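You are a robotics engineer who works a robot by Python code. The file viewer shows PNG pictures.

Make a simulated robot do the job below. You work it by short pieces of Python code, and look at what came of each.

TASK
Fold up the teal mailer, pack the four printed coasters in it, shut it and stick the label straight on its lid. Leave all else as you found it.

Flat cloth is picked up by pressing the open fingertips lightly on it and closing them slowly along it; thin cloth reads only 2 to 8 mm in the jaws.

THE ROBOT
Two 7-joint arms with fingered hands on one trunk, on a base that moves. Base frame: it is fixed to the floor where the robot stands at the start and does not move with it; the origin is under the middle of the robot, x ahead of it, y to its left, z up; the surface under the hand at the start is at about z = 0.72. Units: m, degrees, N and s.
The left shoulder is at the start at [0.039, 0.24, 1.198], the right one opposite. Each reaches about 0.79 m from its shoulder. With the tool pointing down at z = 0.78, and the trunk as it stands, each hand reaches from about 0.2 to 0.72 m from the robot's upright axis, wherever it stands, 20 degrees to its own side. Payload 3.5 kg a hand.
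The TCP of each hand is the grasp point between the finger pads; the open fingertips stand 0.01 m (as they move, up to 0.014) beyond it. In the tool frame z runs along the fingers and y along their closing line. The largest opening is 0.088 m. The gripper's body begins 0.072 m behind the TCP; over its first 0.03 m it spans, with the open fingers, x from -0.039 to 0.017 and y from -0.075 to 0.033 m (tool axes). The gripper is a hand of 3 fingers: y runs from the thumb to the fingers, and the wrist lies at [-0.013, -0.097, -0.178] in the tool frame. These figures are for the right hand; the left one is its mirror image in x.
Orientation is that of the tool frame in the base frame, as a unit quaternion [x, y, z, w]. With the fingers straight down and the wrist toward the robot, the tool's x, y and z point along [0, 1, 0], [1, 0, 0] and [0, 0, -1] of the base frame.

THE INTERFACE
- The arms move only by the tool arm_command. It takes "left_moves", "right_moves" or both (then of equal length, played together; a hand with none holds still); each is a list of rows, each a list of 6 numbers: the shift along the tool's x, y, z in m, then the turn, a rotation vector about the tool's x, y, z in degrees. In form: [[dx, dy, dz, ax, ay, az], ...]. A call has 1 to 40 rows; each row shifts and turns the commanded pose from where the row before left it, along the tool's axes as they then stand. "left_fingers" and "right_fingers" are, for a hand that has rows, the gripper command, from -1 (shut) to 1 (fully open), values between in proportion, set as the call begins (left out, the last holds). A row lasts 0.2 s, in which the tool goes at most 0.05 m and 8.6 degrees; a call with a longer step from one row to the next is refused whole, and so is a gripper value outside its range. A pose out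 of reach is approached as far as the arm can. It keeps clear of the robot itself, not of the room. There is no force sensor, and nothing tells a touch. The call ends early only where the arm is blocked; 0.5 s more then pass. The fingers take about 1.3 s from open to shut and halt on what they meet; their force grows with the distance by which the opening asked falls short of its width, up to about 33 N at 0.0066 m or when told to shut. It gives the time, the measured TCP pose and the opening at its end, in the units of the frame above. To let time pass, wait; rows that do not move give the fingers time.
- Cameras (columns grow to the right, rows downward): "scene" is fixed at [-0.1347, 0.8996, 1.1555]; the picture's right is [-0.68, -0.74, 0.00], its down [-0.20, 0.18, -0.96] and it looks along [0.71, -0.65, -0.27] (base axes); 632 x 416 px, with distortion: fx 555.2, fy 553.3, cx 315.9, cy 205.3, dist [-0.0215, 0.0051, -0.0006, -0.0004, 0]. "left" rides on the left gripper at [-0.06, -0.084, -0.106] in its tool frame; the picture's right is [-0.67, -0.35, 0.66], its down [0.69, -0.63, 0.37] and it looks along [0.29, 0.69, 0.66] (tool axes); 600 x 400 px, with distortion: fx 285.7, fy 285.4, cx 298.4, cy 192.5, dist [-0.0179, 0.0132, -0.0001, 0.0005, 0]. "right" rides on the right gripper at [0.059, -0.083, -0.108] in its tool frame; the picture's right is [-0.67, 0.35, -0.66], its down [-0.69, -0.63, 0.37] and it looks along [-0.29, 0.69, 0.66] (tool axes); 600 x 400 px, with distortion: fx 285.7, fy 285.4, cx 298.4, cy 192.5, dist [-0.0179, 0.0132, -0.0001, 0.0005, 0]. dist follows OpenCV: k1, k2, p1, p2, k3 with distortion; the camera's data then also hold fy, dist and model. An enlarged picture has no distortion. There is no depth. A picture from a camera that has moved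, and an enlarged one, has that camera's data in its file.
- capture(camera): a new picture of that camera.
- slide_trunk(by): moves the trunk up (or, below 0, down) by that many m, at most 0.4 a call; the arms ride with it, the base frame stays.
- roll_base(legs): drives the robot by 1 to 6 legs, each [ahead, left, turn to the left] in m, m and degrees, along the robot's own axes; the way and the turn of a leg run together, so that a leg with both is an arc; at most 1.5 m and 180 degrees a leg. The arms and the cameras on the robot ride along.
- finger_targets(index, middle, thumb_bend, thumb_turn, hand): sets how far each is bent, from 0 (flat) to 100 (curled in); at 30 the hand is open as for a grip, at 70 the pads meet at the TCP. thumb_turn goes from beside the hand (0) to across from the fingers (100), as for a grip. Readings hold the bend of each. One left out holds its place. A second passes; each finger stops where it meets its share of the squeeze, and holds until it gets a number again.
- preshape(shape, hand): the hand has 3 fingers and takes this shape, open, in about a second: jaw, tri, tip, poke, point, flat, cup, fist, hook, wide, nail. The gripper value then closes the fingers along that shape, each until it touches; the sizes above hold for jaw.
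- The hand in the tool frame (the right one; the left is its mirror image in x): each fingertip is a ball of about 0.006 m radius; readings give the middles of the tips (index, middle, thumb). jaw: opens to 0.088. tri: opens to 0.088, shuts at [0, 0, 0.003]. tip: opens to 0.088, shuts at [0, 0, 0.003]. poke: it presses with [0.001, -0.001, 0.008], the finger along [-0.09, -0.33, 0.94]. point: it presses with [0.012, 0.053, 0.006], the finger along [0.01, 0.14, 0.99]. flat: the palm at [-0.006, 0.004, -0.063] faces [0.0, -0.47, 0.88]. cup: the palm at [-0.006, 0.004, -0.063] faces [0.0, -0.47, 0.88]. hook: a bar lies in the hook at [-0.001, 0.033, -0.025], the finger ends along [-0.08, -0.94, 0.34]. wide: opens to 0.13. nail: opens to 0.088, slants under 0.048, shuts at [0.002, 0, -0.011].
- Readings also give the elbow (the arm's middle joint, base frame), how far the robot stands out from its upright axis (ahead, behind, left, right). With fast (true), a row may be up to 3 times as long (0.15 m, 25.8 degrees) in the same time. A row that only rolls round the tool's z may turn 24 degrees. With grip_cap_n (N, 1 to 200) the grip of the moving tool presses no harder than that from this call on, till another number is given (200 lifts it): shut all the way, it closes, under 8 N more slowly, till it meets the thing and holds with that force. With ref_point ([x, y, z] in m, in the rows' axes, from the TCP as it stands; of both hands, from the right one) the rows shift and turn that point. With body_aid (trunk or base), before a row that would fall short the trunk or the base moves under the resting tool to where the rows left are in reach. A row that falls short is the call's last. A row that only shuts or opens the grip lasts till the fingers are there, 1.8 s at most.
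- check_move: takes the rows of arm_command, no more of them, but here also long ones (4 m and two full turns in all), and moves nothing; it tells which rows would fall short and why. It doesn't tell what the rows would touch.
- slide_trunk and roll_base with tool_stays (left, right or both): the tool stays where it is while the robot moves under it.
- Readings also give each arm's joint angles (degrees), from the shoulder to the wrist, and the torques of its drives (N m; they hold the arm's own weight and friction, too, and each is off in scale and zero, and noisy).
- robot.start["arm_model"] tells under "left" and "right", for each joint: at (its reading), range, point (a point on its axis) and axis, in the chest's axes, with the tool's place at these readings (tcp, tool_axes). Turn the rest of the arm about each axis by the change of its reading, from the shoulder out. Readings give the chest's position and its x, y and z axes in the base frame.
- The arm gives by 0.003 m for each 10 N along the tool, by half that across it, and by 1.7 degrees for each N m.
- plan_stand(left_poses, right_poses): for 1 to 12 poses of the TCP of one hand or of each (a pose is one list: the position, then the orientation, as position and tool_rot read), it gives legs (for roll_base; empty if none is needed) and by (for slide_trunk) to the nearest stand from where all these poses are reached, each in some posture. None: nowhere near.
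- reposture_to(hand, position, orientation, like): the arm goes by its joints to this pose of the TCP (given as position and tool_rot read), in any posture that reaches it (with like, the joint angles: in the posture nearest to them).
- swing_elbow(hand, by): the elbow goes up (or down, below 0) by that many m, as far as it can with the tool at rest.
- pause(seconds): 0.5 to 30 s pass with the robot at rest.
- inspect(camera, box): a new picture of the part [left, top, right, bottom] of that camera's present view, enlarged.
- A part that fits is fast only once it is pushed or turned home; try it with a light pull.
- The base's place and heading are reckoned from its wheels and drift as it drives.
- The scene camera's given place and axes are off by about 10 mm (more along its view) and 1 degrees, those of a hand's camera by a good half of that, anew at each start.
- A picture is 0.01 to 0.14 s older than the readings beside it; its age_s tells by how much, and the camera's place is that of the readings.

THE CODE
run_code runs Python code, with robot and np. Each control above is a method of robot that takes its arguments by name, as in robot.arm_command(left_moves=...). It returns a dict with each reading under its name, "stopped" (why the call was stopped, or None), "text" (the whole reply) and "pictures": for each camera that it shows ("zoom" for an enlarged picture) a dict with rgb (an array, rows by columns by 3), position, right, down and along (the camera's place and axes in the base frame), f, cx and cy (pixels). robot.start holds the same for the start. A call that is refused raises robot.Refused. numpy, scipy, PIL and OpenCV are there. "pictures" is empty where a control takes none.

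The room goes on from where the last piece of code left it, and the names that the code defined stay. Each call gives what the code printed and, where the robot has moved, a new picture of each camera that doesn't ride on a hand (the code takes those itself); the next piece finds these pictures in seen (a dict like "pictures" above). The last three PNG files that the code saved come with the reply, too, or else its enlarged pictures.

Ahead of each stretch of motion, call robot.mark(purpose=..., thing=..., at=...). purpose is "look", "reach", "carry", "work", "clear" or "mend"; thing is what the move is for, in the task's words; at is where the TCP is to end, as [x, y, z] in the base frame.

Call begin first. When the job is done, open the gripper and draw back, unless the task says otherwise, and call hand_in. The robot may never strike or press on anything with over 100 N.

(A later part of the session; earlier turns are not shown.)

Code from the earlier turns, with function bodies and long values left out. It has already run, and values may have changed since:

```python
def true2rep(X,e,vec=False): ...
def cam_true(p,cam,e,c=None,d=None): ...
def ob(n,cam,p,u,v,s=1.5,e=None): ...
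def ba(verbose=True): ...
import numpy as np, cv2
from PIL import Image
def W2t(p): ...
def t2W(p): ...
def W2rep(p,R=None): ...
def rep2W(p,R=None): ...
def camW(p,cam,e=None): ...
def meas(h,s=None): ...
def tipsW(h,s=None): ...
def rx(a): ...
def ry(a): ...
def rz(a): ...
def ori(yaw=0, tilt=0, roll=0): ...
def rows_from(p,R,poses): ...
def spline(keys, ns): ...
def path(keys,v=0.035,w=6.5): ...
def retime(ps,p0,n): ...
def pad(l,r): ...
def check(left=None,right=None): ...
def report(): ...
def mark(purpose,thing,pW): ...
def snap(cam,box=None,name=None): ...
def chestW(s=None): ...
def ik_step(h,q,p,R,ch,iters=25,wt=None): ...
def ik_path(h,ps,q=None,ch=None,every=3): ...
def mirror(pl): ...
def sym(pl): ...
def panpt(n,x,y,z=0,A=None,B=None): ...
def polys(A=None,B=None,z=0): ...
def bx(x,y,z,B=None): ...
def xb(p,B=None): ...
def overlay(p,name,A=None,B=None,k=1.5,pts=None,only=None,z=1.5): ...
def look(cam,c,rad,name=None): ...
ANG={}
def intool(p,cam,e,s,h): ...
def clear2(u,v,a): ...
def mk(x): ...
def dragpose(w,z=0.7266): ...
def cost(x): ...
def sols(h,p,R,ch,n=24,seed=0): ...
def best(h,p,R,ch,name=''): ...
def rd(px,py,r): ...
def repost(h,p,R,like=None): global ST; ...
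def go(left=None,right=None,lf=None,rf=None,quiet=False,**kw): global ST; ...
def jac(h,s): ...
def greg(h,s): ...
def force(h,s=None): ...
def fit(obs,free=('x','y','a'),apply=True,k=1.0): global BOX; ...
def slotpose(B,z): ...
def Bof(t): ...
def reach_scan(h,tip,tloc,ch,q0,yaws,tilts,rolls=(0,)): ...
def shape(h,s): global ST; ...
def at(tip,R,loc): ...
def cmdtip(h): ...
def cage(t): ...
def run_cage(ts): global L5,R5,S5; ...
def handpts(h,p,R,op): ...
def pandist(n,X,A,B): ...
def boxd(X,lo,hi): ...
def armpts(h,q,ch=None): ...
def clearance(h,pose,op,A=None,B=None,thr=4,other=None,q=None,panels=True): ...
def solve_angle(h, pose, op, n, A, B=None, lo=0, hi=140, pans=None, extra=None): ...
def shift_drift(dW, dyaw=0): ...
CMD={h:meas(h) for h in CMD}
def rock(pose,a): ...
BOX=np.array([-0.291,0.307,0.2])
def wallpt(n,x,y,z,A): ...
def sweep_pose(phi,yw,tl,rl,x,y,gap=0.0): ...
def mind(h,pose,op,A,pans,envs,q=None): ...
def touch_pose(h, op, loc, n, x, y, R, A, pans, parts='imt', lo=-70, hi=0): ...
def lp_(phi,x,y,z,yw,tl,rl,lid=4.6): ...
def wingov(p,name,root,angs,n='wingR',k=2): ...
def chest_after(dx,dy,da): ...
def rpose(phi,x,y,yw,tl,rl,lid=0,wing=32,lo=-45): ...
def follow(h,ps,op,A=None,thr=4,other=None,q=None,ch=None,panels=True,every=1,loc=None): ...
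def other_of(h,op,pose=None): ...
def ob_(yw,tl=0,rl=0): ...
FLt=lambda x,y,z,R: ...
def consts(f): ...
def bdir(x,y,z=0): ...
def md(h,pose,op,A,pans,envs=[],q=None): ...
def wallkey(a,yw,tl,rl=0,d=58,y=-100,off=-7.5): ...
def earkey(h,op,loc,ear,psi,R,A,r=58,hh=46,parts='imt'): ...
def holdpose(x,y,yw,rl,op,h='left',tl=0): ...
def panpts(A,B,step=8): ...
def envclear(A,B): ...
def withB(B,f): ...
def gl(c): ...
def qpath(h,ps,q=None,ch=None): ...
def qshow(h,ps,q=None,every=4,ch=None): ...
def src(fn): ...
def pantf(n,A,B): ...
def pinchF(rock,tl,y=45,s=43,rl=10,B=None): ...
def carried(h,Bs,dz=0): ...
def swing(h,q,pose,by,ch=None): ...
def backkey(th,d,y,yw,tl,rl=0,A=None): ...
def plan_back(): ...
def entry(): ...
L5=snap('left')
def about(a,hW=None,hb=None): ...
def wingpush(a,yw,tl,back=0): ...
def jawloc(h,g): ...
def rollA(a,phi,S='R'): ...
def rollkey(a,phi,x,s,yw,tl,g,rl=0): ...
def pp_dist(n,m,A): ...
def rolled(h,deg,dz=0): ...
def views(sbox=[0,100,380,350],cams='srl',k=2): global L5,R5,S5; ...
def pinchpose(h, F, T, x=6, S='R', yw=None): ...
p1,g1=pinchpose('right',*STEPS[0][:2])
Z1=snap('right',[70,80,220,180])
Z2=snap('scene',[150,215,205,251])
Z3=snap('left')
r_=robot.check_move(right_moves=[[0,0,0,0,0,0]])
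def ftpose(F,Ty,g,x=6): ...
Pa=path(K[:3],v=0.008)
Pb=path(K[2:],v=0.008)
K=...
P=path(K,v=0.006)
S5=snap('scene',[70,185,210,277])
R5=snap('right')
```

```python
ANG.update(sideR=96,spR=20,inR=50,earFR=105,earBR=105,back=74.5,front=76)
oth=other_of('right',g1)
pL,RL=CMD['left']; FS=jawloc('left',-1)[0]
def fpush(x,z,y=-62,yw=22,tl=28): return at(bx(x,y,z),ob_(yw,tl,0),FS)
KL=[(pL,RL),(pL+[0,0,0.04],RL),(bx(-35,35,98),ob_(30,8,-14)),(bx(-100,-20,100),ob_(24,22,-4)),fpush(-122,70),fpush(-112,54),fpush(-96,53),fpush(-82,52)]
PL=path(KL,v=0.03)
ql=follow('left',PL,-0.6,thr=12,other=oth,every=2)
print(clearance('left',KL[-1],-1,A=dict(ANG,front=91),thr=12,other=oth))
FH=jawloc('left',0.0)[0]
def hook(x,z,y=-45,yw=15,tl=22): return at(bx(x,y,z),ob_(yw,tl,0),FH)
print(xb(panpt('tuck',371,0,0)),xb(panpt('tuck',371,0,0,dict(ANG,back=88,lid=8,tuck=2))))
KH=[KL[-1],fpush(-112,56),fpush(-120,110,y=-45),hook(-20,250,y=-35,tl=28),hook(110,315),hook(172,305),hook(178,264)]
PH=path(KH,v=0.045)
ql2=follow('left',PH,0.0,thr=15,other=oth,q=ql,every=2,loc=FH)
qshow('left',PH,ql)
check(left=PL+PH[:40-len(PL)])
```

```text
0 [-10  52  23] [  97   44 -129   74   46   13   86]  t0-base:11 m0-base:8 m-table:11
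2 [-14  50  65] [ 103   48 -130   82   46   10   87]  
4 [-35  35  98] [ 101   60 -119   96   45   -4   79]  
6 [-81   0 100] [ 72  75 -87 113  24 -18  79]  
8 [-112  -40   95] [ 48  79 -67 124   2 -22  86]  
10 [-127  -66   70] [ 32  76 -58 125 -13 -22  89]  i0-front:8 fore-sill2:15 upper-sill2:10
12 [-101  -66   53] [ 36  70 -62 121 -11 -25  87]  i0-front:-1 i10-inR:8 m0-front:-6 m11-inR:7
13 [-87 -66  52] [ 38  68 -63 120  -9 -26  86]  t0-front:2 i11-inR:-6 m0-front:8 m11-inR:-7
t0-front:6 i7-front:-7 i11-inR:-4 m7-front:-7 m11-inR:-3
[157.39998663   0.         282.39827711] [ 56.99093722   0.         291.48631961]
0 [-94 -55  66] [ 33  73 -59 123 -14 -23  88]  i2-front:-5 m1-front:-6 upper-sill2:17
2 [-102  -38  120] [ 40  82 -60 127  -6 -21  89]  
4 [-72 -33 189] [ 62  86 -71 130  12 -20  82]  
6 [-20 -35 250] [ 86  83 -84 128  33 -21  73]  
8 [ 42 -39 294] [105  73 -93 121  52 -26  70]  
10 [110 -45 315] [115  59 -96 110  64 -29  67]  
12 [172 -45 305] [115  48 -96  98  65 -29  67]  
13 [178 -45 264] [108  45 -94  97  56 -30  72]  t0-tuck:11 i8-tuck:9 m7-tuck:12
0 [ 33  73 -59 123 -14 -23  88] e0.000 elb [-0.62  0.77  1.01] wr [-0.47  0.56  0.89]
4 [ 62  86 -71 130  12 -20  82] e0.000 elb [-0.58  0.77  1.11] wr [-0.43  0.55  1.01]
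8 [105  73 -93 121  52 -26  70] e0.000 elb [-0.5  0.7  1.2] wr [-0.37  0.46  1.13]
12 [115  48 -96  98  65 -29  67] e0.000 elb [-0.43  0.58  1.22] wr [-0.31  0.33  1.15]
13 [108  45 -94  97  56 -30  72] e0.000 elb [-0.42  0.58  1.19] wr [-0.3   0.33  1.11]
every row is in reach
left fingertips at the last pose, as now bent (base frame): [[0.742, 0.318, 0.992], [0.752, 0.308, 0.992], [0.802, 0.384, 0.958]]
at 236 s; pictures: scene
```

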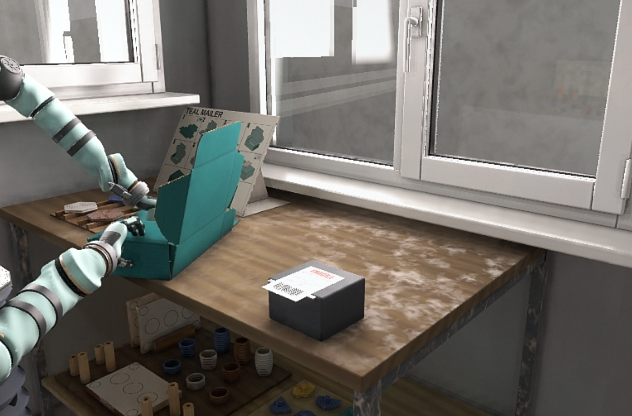

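```python
GL=0.3; FS=jawloc('left',GL)[0]
def fpush(x,z,y=-55,yw=46,tl=24): return at(bx(x,y,z),ob_(yw,tl,0),FS)
KL=[(pL,RL),(pL+[0,0,0.04],RL),(bx(-35,30,102),ob_(40,6,-14)),fpush(-70,112,y=-15,tl=14),fpush(-108,90,y=-46,tl=21),fpush(-113,58),fpush(-99,52),fpush(-84,51)]
PL=path(KL,v=0.03)
ql=follow('left',PL,GL,thr=12,other=oth,every=2,loc=FS)
print(clearance('left',KL[-1],GL,A=dict(ANG,front=91),thr=12,other=oth)); qshow('left',PL,every=3)
def hook(x,z,y=-45,yw=22,tl=22): return at(bx(x,y,z),ob_(yw,tl,0),FS)
KH=[KL[-1],fpush(-108,56),fpush(-108,110,y=-48),hook(-10,250,y=-35,yw=34,tl=26),hook(110,315,yw=26),hook(172,305),hook(178,264)]
PH=path(KH,v=0.045)
ql2=follow('left',PH,GL,thr=15,other=oth,q=ql,every=2,loc=FS)
qshow('left',PH,ql)
check(left=PL+PH[:40-len(PL)])
```

```text
0 [17 73 20] [  97   44 -129   74   46   13   86]  t0-base:10 m0-base:8 m-table:11
2 [12 70 65] [ 103   49 -129   83   48    7   87]  
4 [-10  54 102] [  96   63 -109  101   48  -21   88]  
6 [-37  23 108] [ 86  68 -98 116  36 -44 103]  
8 [-70 -15 112] [ 81  71 -96 130  29 -66 115]  
10 [-108  -46   90] [ 68  74 -97 136   7 -72 125]  
12 [-113  -55   58] [ 61  70 -98 132  -4 -74 130]  i4-front:6
14 [-84 -55  51] [ 62  64 -97 129   0 -77 129]  i9-front:3 i11-inR:8 m0-front:-5 m11-inR:12
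i1-front:-6 i11-inR:8 m0-front:3 m11-inR:12
0 [  97   44 -129   74   46   13   86] e0.000 elb [-0.42  0.6   1.11] wr [-0.25  0.51  0.9 ]
3 [ 102   57 -120   93   51   -6   85] e0.000 elb [-0.45  0.65  1.16] wr [-0.28  0.51  0.97]
6 [ 86  68 -98 116  36 -44 103] e0.000 elb [-0.49  0.71  1.12] wr [-0.37  0.49  0.98]
9 [ 75  73 -96 135  19 -70 120] e0.000 elb [-0.52  0.74  1.09] wr [-0.47  0.49  0.96]
12 [ 61  70 -98 132  -4 -74 130] e0.000 elb [-0.54  0.74  1.04] wr [-0.52  0.5   0.89]
14 [ 62  64 -97 129   0 -77 129] e0.000 elb [-0.52  0.72  1.03] wr [-0.5   0.48  0.88]
0 [-108  -55   56] [ 61  69 -98 132  -3 -75 130]  i5-front:2 m5-front:8
2 [-108  -48  110] [ 67  75 -96 139   5 -74 126]  
4 [-71 -40 184] [ 80  79 -92 142  19 -67 118]  
6 [-10 -35 250] [ 94  75 -90 136  33 -58 107]  
8 [ 48 -39 294] [106  68 -90 127  48 -53  98]  
10 [110 -45 315] [112  58 -91 115  58 -49  89]  
12 [172 -45 305] [112  47 -92 102  59 -42  82]  
13 [178 -45 264] [107  44 -91 101  51 -42  85]  i9-tuck:7 m7-tuck:10
0 [ 61  69 -98 132  -3 -75 130] e0.000 elb [-0.54  0.74  1.04] wr [-0.51  0.5   0.89]
4 [ 80  79 -92 142  19 -67 118] e0.000 elb [-0.53  0.75  1.13] wr [-0.48  0.49  1.01]
8 [106  68 -90 127  48 -53  98] e0.000 elb [-0.48  0.68  1.2 ] wr [-0.4   0.42  1.13]
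12 [112  47 -92 102  59 -42  82] e0.000 elb [-0.43  0.58  1.21] wr [-0.33  0.32  1.14]
13 [107  44 -91 101  51 -42  85] e0.000 elb [-0.42  0.58  1.18] wr [-0.32  0.32  1.1 ]
every row is in reach
left fingertips at the last pose, as now bent (base frame): [[0.746, 0.321, 0.99], [0.757, 0.312, 0.988], [0.798, 0.394, 0.956]]
at 238 s; pictures: scene
```

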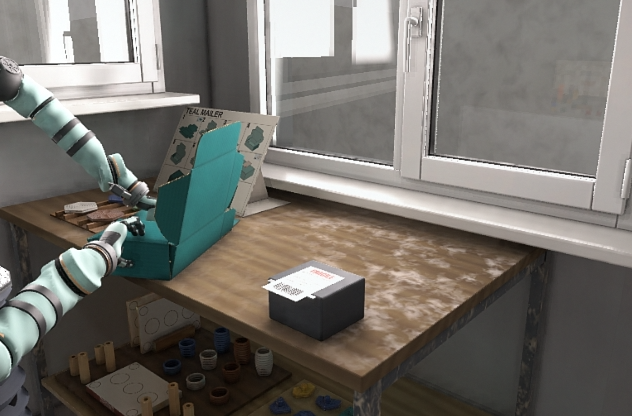

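```python
KL[-1]=fpush(-88,51)
PL=path(KL,v=0.03)
mark('mend','teal mailer: push its front wall upright so the ear drops under the inner wall',PL[-1][0])
go(left=PL[:2]); go(left=PL[2:],lf=GL)
print(force('right'),[np.round(xb(t)) for t in tipsW('right')],[np.round(xb(t)) for t in tipsW('left')])
ANG['front']=88
views([50,160,250,292],'sr')
```

```text
left W [-0.1895  0.398   0.762 ] err mm [ 0.3 -0.9 -0.9] rot [ 0.  -0.1  0. ] gap 0.0827 bend [30.0, 31.0, 34.0, 97.0] q [ 100   46 -129   79   47   10   87] elbow [-0.42  0.61  1.13]
right W [-0.3321  0.305   0.7818] err mm [ 1.5 -0.8  7.9] rot [ 0.1 -1.2 -0.1] gap 0.0489 bend [48.0, 48.0, 48.0, 100.0] q [  2  -1 -33 105 -36  -8  34] elbow [-0.75  0.04  0.8 ]
left W [-0.3537  0.4251  0.7583] err mm [-1.   1.2 -1.8] rot [-0.2  0.2  0. ] gap 0.0562 bend [46.0, 44.0, 44.0, 99.0] q [  64   64 -100  130    0  -79  132] elbow [-0.51  0.73  1.03]
right W [-0.3314  0.3059  0.7785] err mm [2.3 0.1 4.6] rot [-0.1 -1.  -0.2] gap 0.047 bend [49.0, 53.0, 48.0, 100.0] q [  2  -1 -32 104 -36  -8  34] elbow [-0.75  0.05  0.8 ]
(array([ 2. , -2.2, 19.3]), array([-0.06,  0.31,  0.65, -0.26,  0.21,  0.26,  0.26])) [array([  1., -97.,  80.]), array([  15., -100.,   78.]), array([   4., -133.,   32.])] [array([-87., -61.,  47.]), array([-95., -50.,  48.]), array([-131., -102.,   21.])]
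at 243 s; pictures: scene, o1.png, o2.png
```

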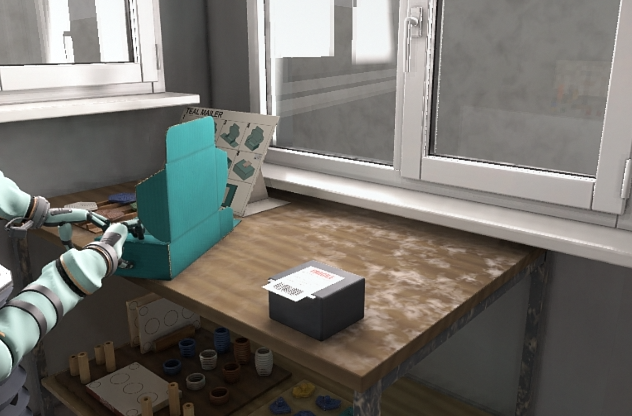

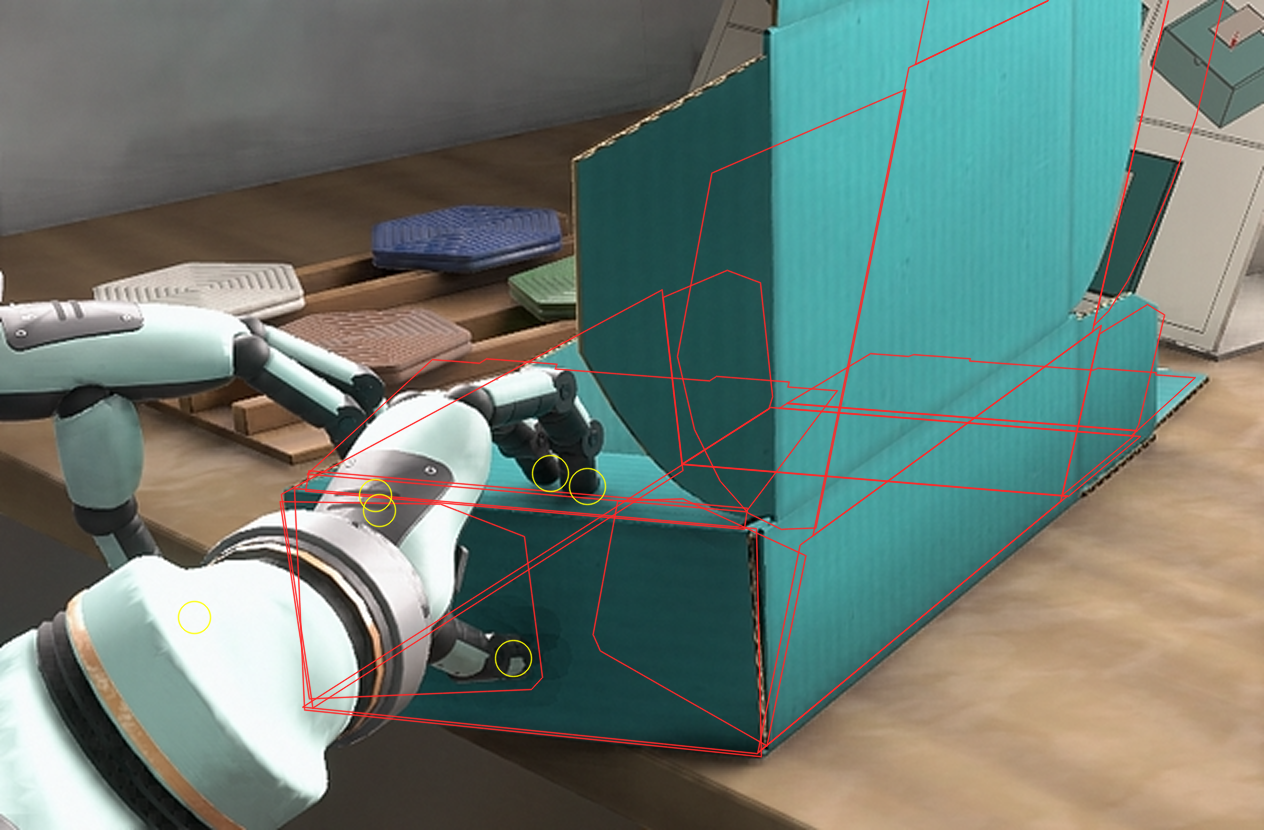

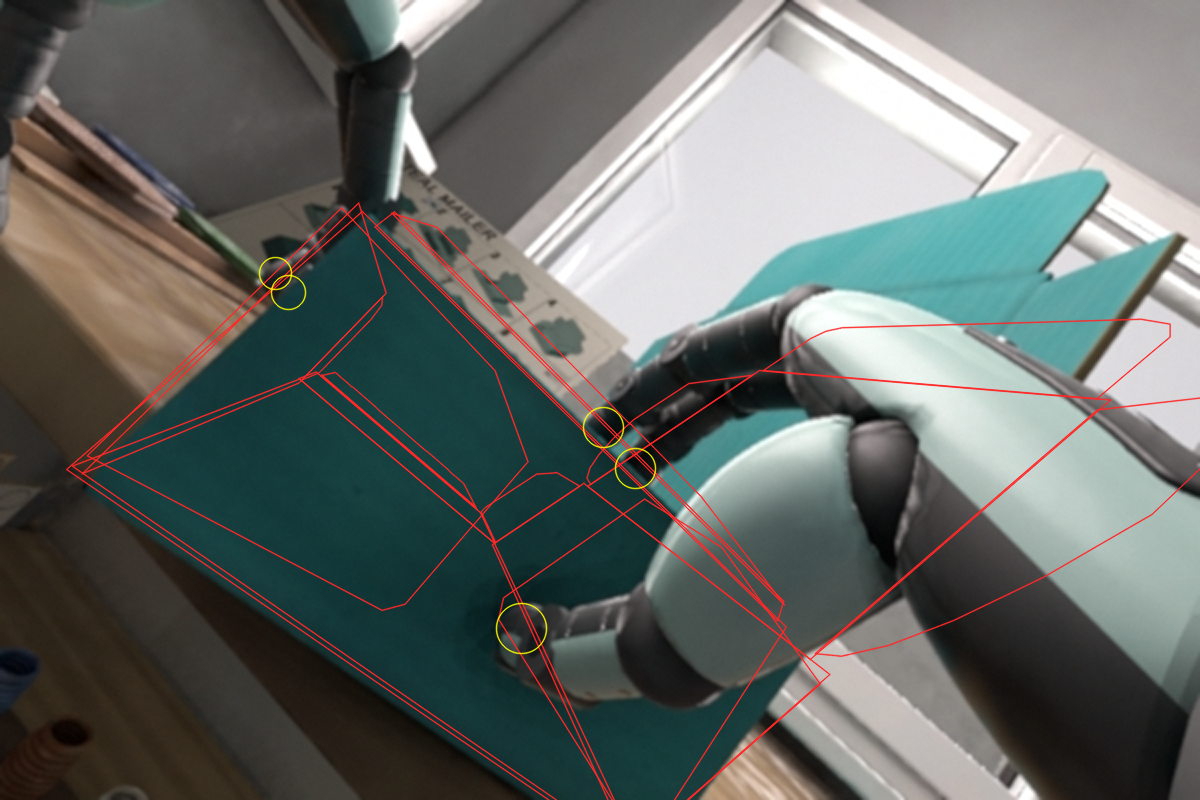

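```python
ANG.update(back=89,front=89,earFR=92,earBR=92)
print(fit([(S5,'base',(79.5,-123,0),(766,754)),(S5,'inL',(73.5,274,1.5),(1208,377)),(R5,'base',(-79.5,-123,0),(82,487))],free=('x','y','a'),k=2,apply=False))
BOX[:2]+=bdir(2,0)[:2]
def ftpose(F,Ty,g,x=6):
    f,t=jawloc('right',g); sep=(f[1]-t[1])*1000
    tl=np.degrees(np.arccos(np.clip((F[0]-Ty)/sep,-1,1)))
    return at(bx(x,F[0],F[1]),ob_(90,tl,0),f)
g2=-0.12
K=[CMD['right'],ftpose((-94,69),-131.5,g2),ftpose((-89,57),-131.5,g2),ftpose((-86,46),-132,g2)]
for p,ph in zip(K[1:],(122,136,148)): print(clearance('right',p,g2,A=rollA(92,ph),thr=7,other=other_of('left',GL)),np.round(xb(p[0]+p[1].apply(jawloc('right',g2)[1]))))
P=path(K,v=0.007,w=5)
check(right=P)
mark('work','teal mailer: roll its right inner wall in',P[-1][0])
go(right=P,rf=g2)
print(force('right'),[np.round(xb(t)) for t in tipsW('right')])
ANG.update(sideR=91,spR=72,inR=76)
views([50,160,250,292],'srl')
```

```text
{'x': -228.7, 'y': 362.1, 'a': -62.1} res mm [[0.3, 1.5], [-0.4, 0.5], [0.6, -1.0]]
({'pitch': 0, 'back': 89, 'lid': 0, 'front': 89, 'wingR': np.float64(25.328757300903657), 'earFR': 92, 'rock': 0, 'rollL': 0, 'rollR': 0, 'earBR': 92, 'sideR': 96, 'spR': 20, 'inR': 50}, array([ -0.22870914,   0.36205252, -62.11506769]))
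t0-sideR:3 i8-spR:5 i0-inR:-3 m0-inR:-3 [   4. -132.   35.]
t0-sideR:2 i0-inR:-2 m0-inR:-2 [   4. -132.   29.]
t0-sideR:3 i0-inR:2 m0-inR:2 [   4. -132.   24.]
every row is in reach
right fingertips at the last pose, as now bent (base frame): [[0.881, 0.461, 0.768], [0.866, 0.457, 0.767], [0.845, 0.503, 0.743]]
left W [-0.3546  0.4229  0.7614] err mm [-1.9 -1.   1.3] rot [-0.2  0.1  0.1] gap 0.0585 bend [43.0, 44.0, 44.0, 99.0] q [  64   64 -100  130    0  -79  132] elbow [-0.51  0.73  1.03]
right W [-0.3263  0.3068  0.7776] err mm [-1.5 -1.5 19.4] rot [ 1.4 -2.7 -0. ] gap 0.0456 bend [48.0, 46.0, 53.0, 100.0] q [ 22  10 -42 111   3 -60  45] elbow [-0.64  0.01  0.81]
(array([-4.3, -6.1, 48. ]), array([ 0.96,  0.66, -0.86, -0.02, -0.18, -0.09,  0.12])) [array([ -1., -84.,  69.]), array([ 14., -81.,  70.]), array([   5., -133.,   42.])]
at 247 s; pictures: scene, o1.png, o2.png, o3.png
```

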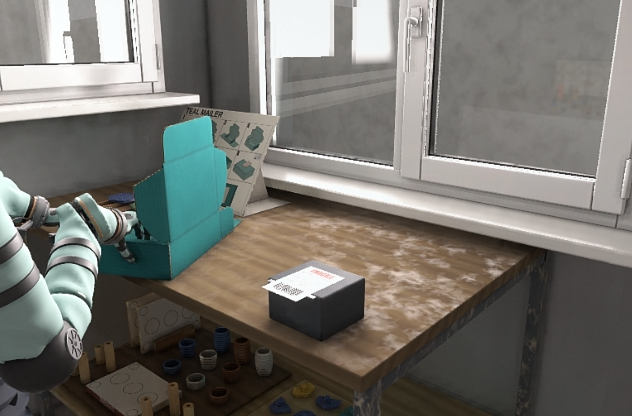

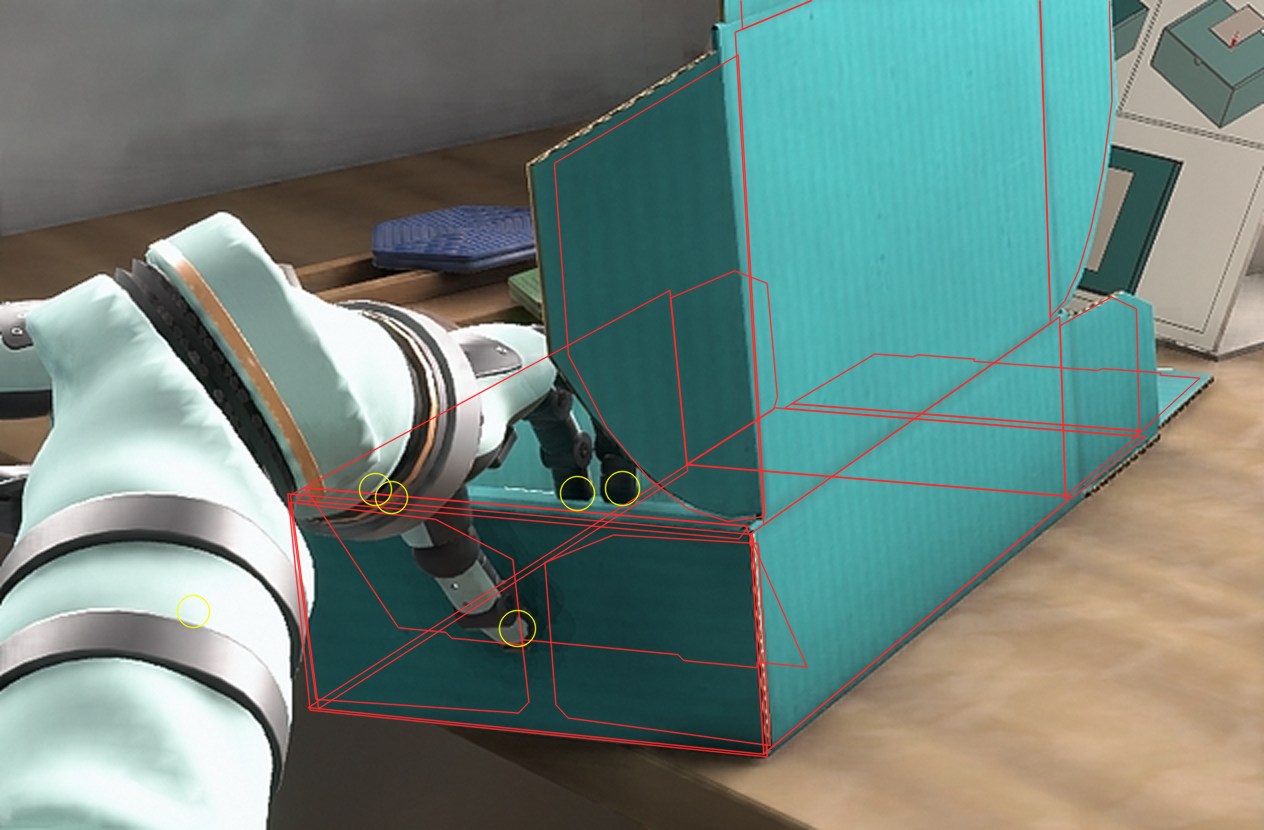

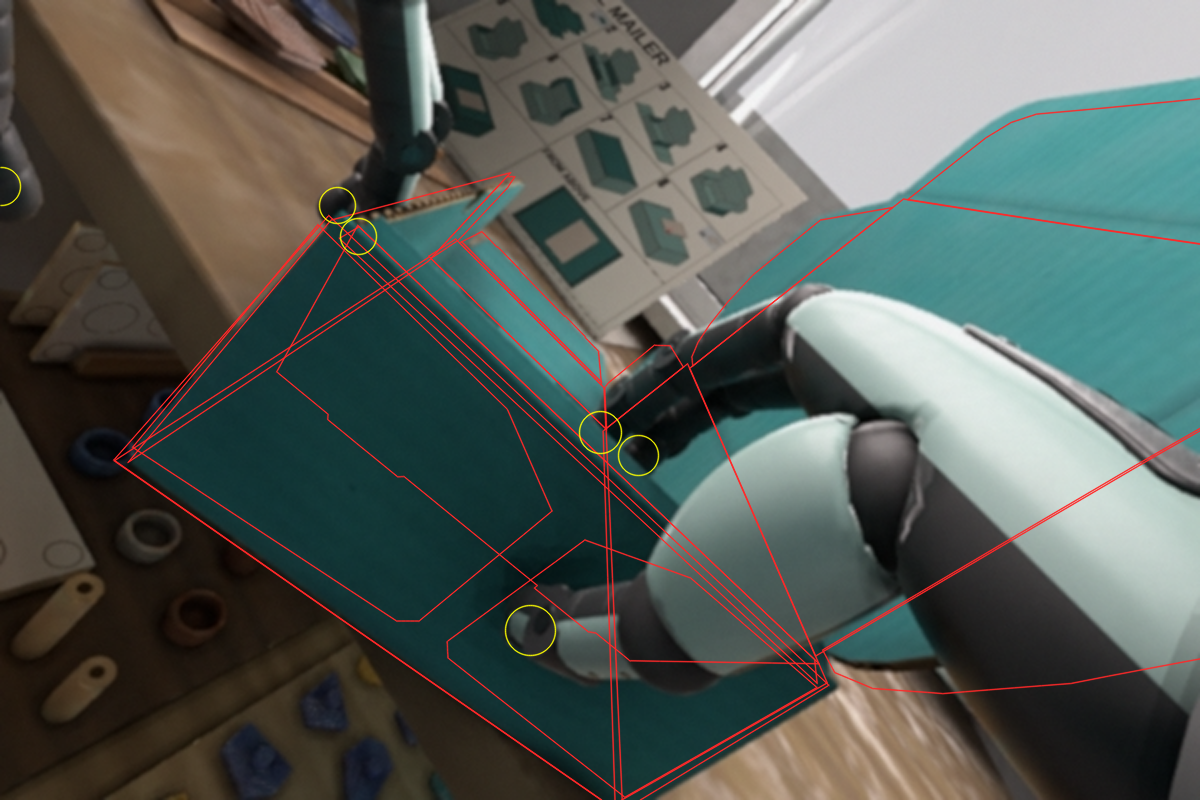

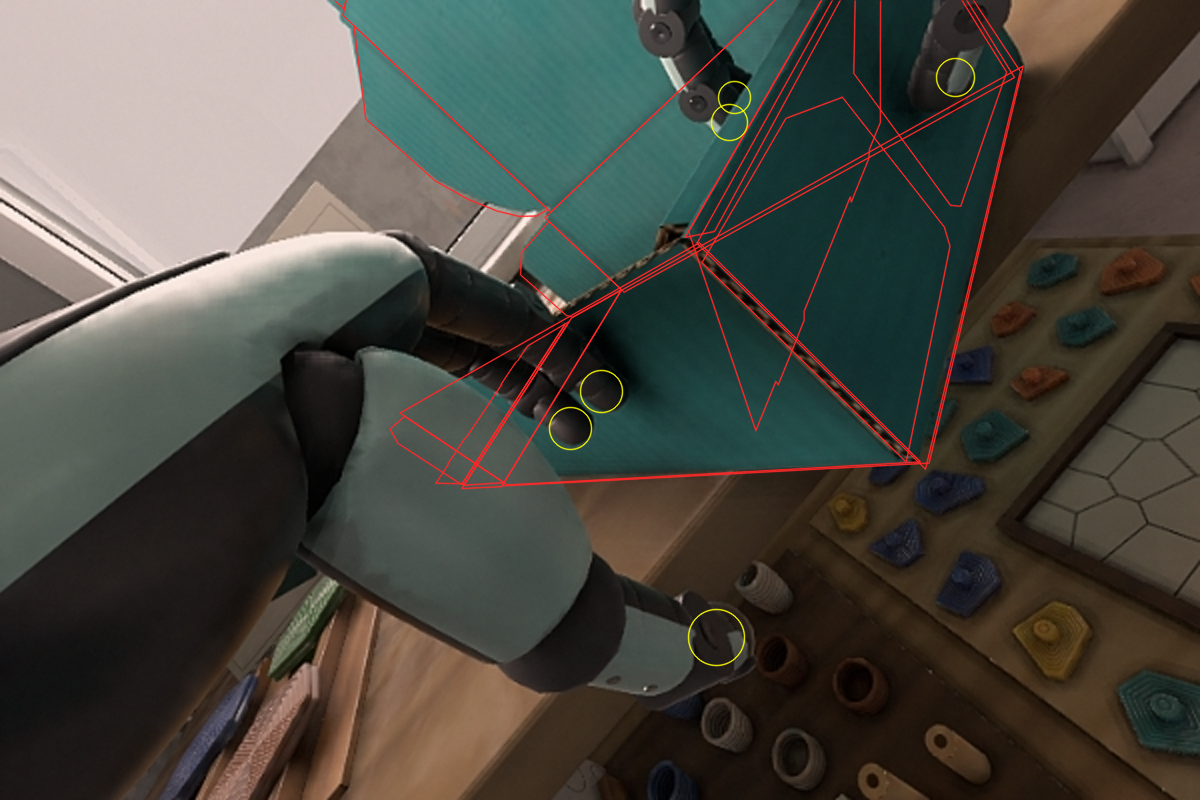

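```python
BOX[:]=[-0.2285,0.3618,-62.2]
K=[CMD['right'],ftpose((-84,62),-132,g2),ftpose((-83,78),-131,g2)]
P=path(K,v=0.010,w=6)
mark('mend','teal mailer: ease the right inner wall so the ears spring back',P[-1][0])
go(right=P+[P[-1]]*3)
print(force('right'),[np.round(xb(t)) for t in tipsW('right')])
ANG.update(sideR=92,spR=45,inR=52,back=84)
views([50,160,250,292],'srl')
```

```text
left W [-0.3529  0.4233  0.7588] err mm [-0.3 -0.6 -1.3] rot [-0.1  0.3  0.1] gap 0.0575 bend [44.0, 44.0, 44.0, 99.0] q [  64   65 -100  131    1  -79  131] elbow [-0.51  0.73  1.03]
right W [-0.3184  0.3082  0.7916] err mm [ 3.4  0.2 -1. ] rot [-0.2  0.2  0.1] gap 0.0381 bend [53.0, 51.0, 53.0, 100.0] q [ 30  11 -42 113  18 -79  52] elbow [-0.6   0.    0.82]
(array([-3. , -2.1,  3.3]), array([-0.32,  0.54, -0.5 ,  0.06, -0.18,  0.1 ,  0.03])) [array([  1., -80.,  77.]), array([ 14., -77.,  77.]), array([   6., -127.,   61.])]
at 249 s; pictures: scene, o1.png, o2.png, o3.png
```

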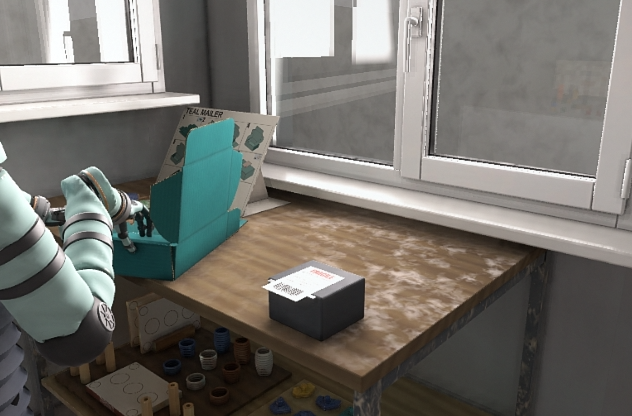

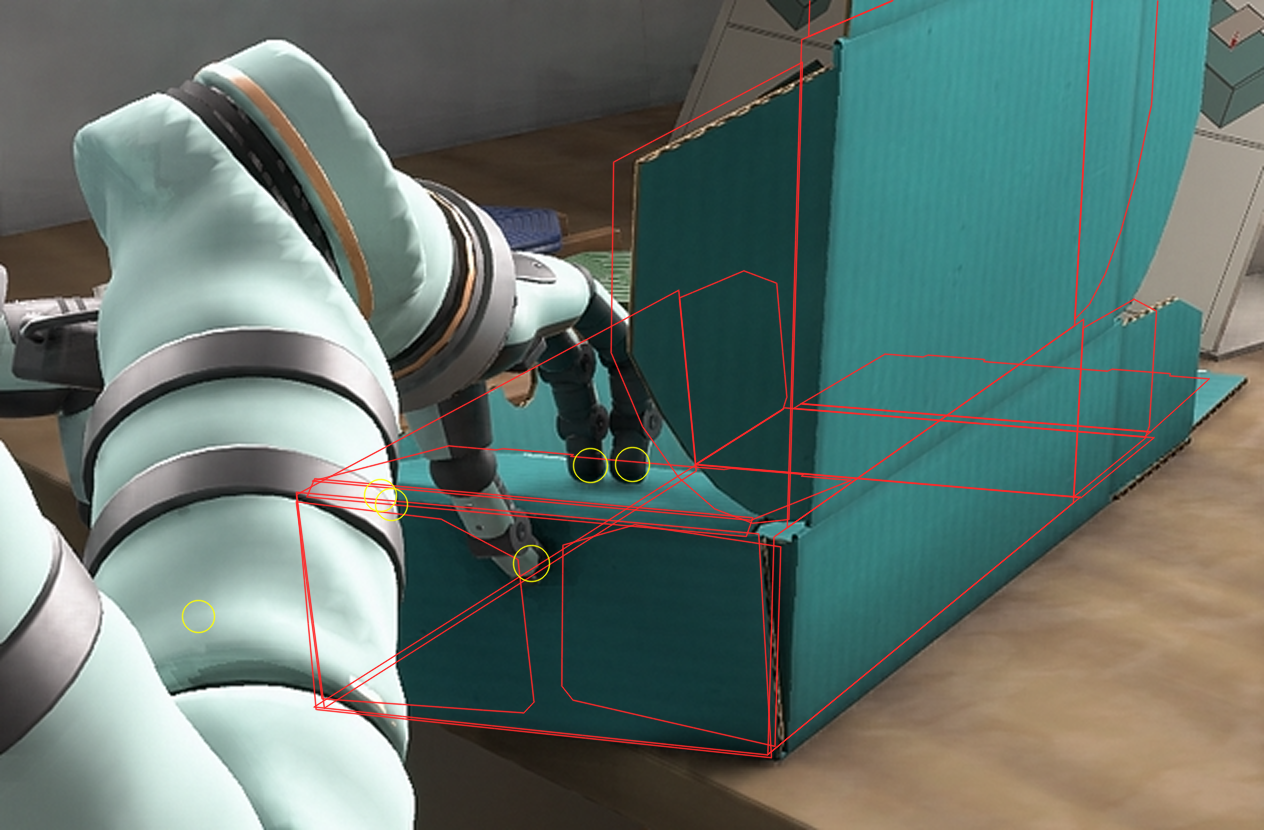

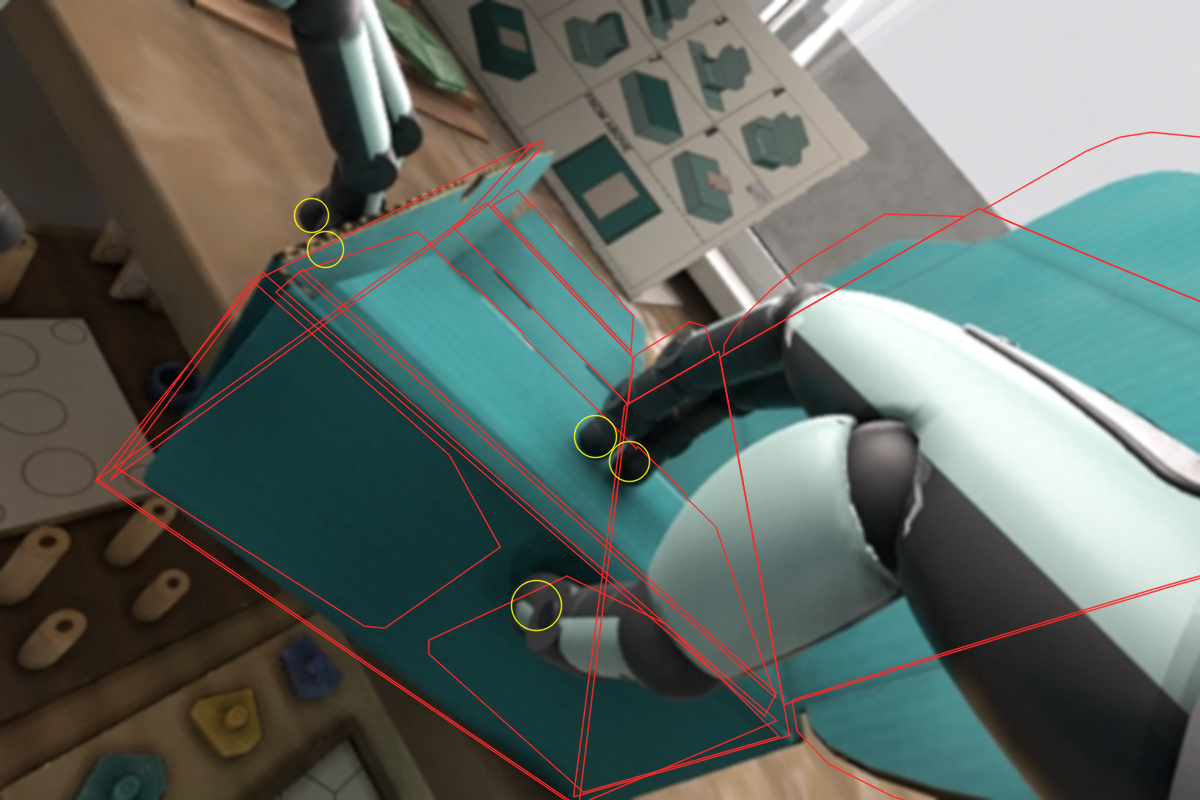

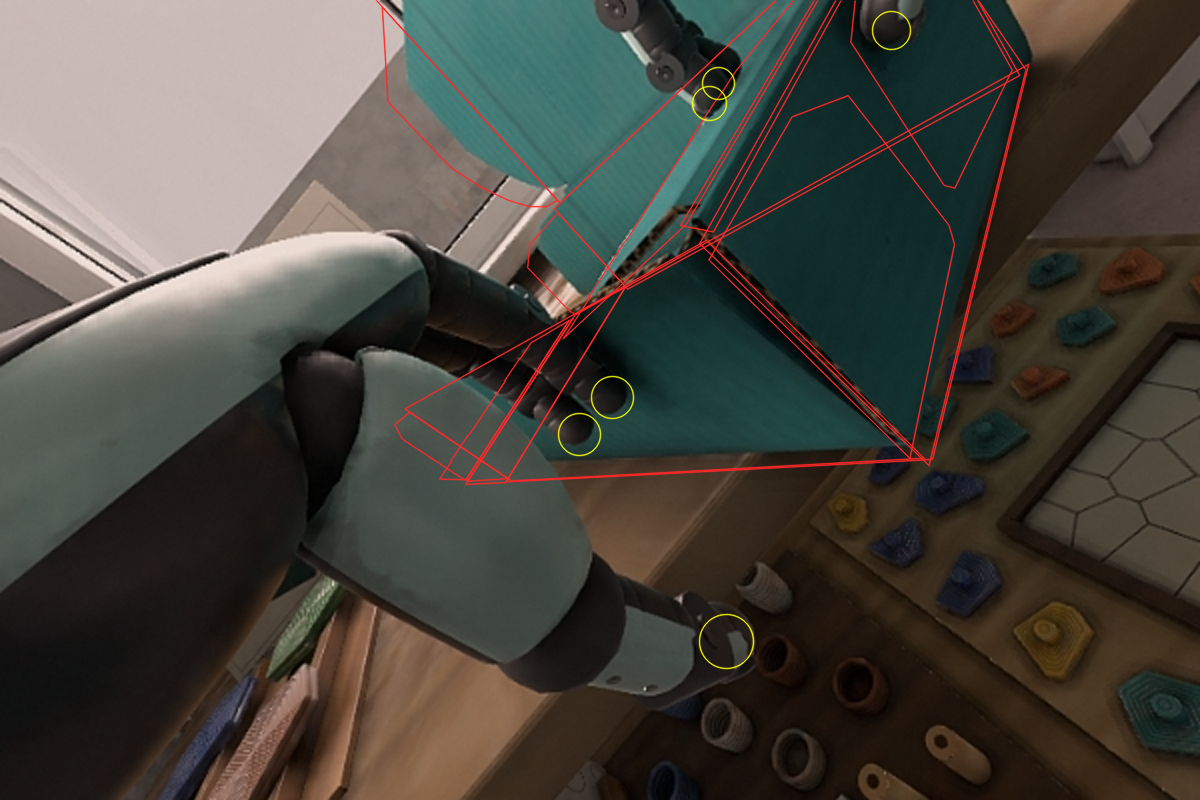

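```python
print(fit([(S5,'base',(79.5,-123,0),(783,758)),(S5,'inL',(73.5,274,1.5),(1246,376)),(R5,'base',(-79.5,-123,0),(146,478)),(L5,'base',(-79.5,-123,0),(915,447)),(S5,'lid',(307,-111.5,0),(838,42)),(S5,'earBL',(134,195,0),(1201,310)),(R5,'front',(-152,-120,0),(272,258)),(S5,'sideR',(80,-196,0),(762,538))],free=('x','y','a','back','front','sideR'),k=2))
Z1=snap('right',[115,105,205,165]); overlay(Z1,'o2.png',k=2)
Z2=snap('scene',[155,228,200,258]); overlay(Z2,'o1.png',k=2)
Z3=snap('left',[290,80,390,147]); overlay(Z3,'o3.png',k=2)
```

```text
{'x': -220.0, 'y': 356.4, 'a': -63.8, 'back': 83.0, 'front': 84.0, 'sideR': 86.5} res mm [[1.3, -0.3], [0.8, 1.4], [-1.9, 0.1], [-1.6, -0.5], [0.2, -0.1], [-1.1, 0.9], [0.1, -0.2], [0.8, 1.0]]
({'pitch': 0, 'back': np.float64(82.98403457979228), 'lid': 0, 'front': np.float64(83.96741070786979), 'wingR': np.float64(25.328757300903657), 'earFR': 92, 'rock': 0, 'rollL': 0, 'rollR': 0, 'earBR': 92, 'sideR': np.float64(86.47049468777185), 'spR': 45, 'inR': 52}, array([ -0.22004799,   0.35644264, -63.79895149]))
at 249 s; pictures: o2.png, o1.png, o3.png
```

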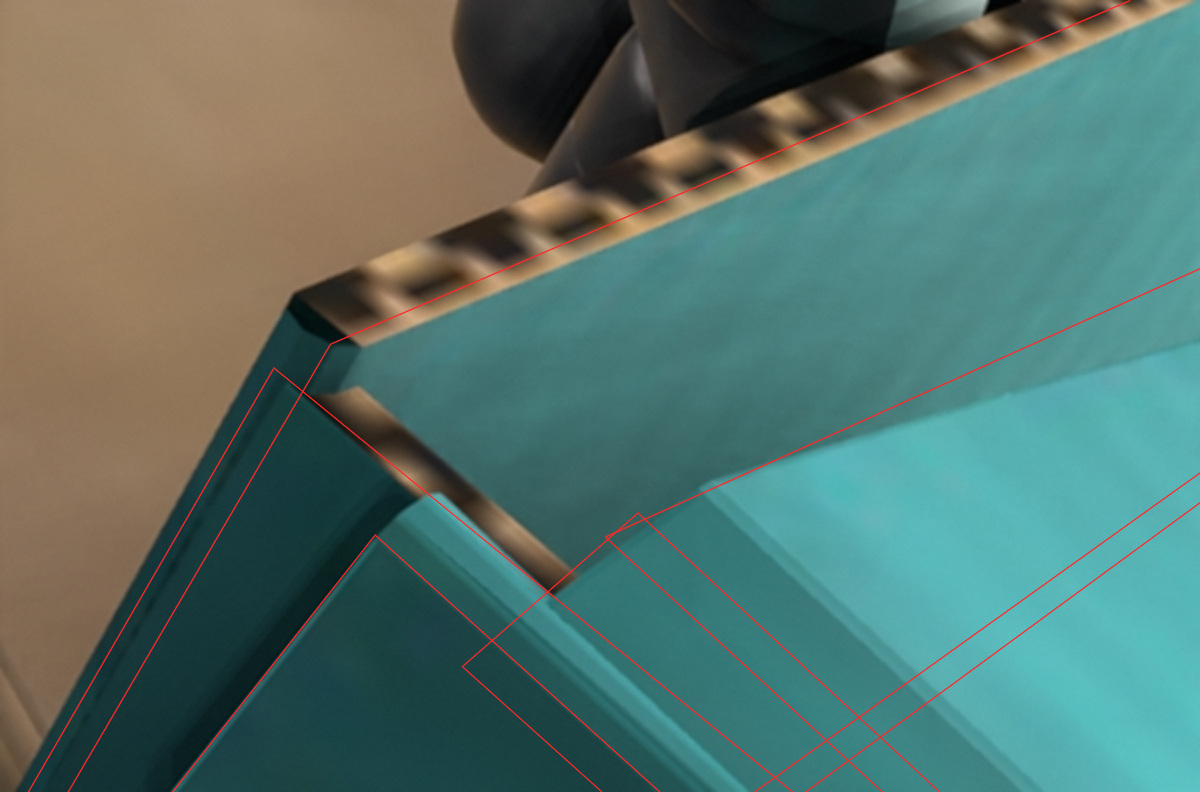

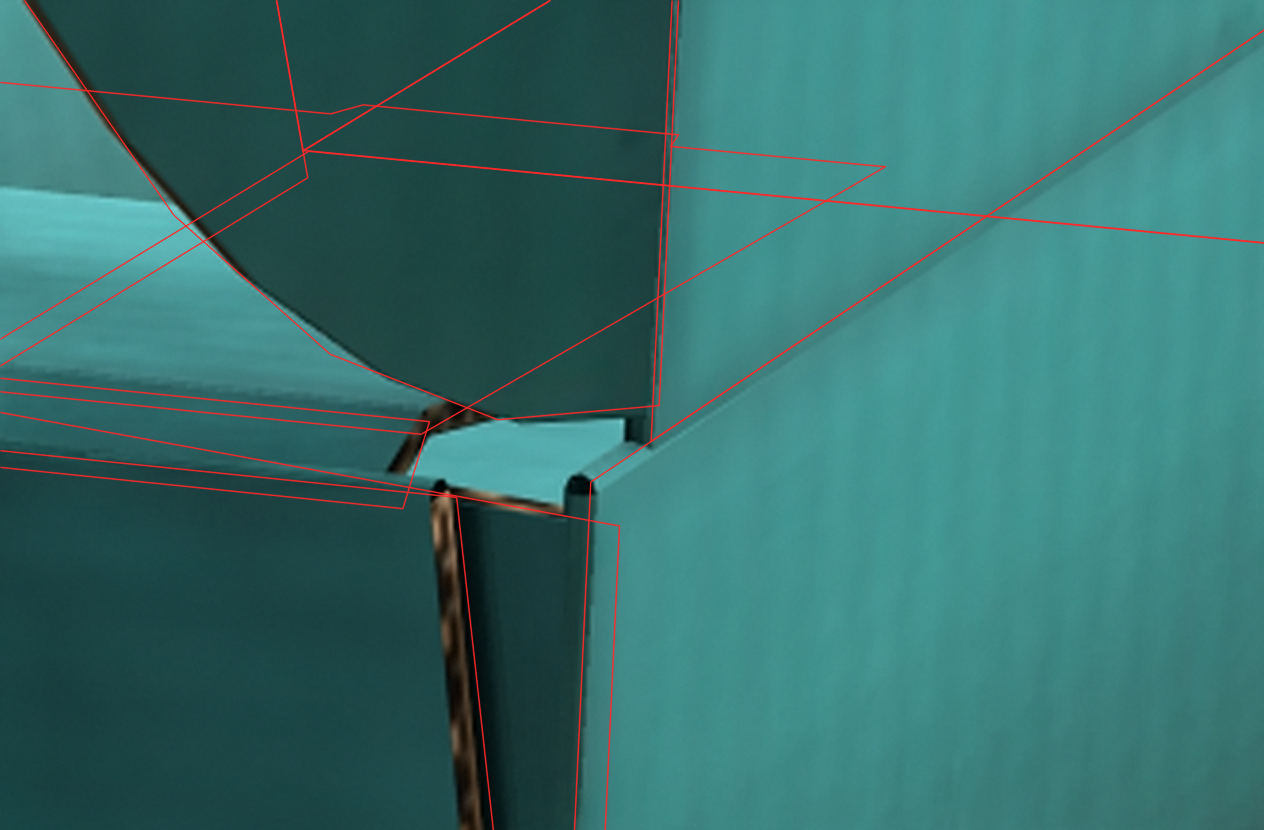

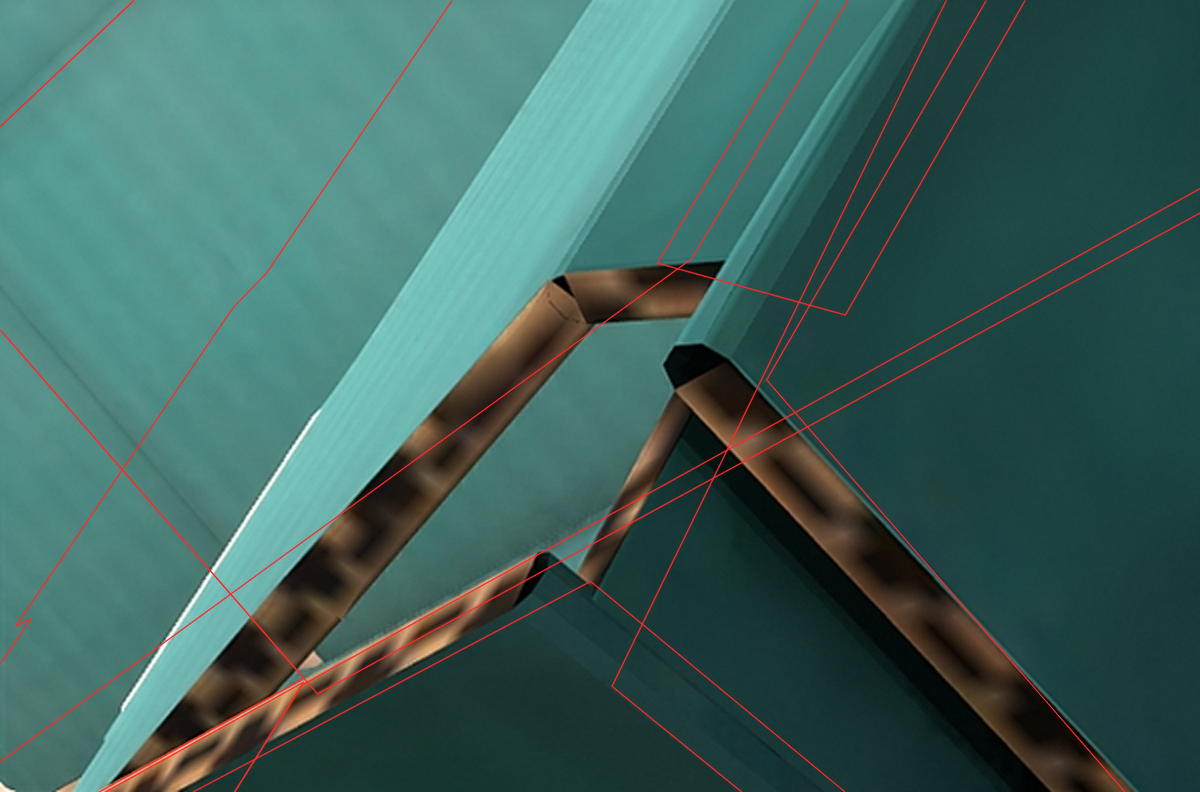

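```python
print([np.round(xb(t)) for t in tipsW('right')],[np.round(xb(t)) for t in tipsW('left')])
K=[CMD['right'],ftpose((-81.5,67),-131,g2,x=2),ftpose((-84,54),-131,g2,x=2)]
P=path(K,v=0.006,w=4)
mark('work','teal mailer: roll its right inner wall in',P[-1][0])
go(right=P)
print(force('right'),[np.round(xb(t)) for t in tipsW('right')])
ANG.update(sideR=89,spR=64,inR=68)
views([50,160,250,292],'srl',k=1.5)
```

```text
[array([ -6., -85.,  77.]), array([  8., -82.,  77.]), array([   1., -132.,   61.])] [array([-93., -69.,  50.]), array([-104.,  -60.,   49.]), array([-139., -113.,   22.])]
left W [-0.3531  0.4232  0.7585] err mm [-0.5 -0.8 -1.6] rot [-0.1  0.3  0.1] gap 0.058 bend [44.0, 44.0, 44.0, 99.0] q [  64   64 -100  131    1  -79  131] elbow [-0.51  0.73  1.03]
right W [-0.3153  0.3079  0.7681] err mm [ 1.9 -0.8  0.8] rot [-0.4  0.1 -0.1] gap 0.0399 bend [52.0, 52.0, 52.0, 100.0] q [ 31  15 -48 109   9 -72  61] elbow [-0.59 -0.02  0.83]
(array([-3.7, -2.3,  6.3]), array([-0.37,  1.28, -0.63,  0.06, -0.24,  0.2 ,  0.11])) [array([ -3., -82.,  55.]), array([ 10., -82.,  56.]), array([   2., -131.,   36.])]
at 250 s; pictures: scene, o1.png, o2.png, o3.png
```

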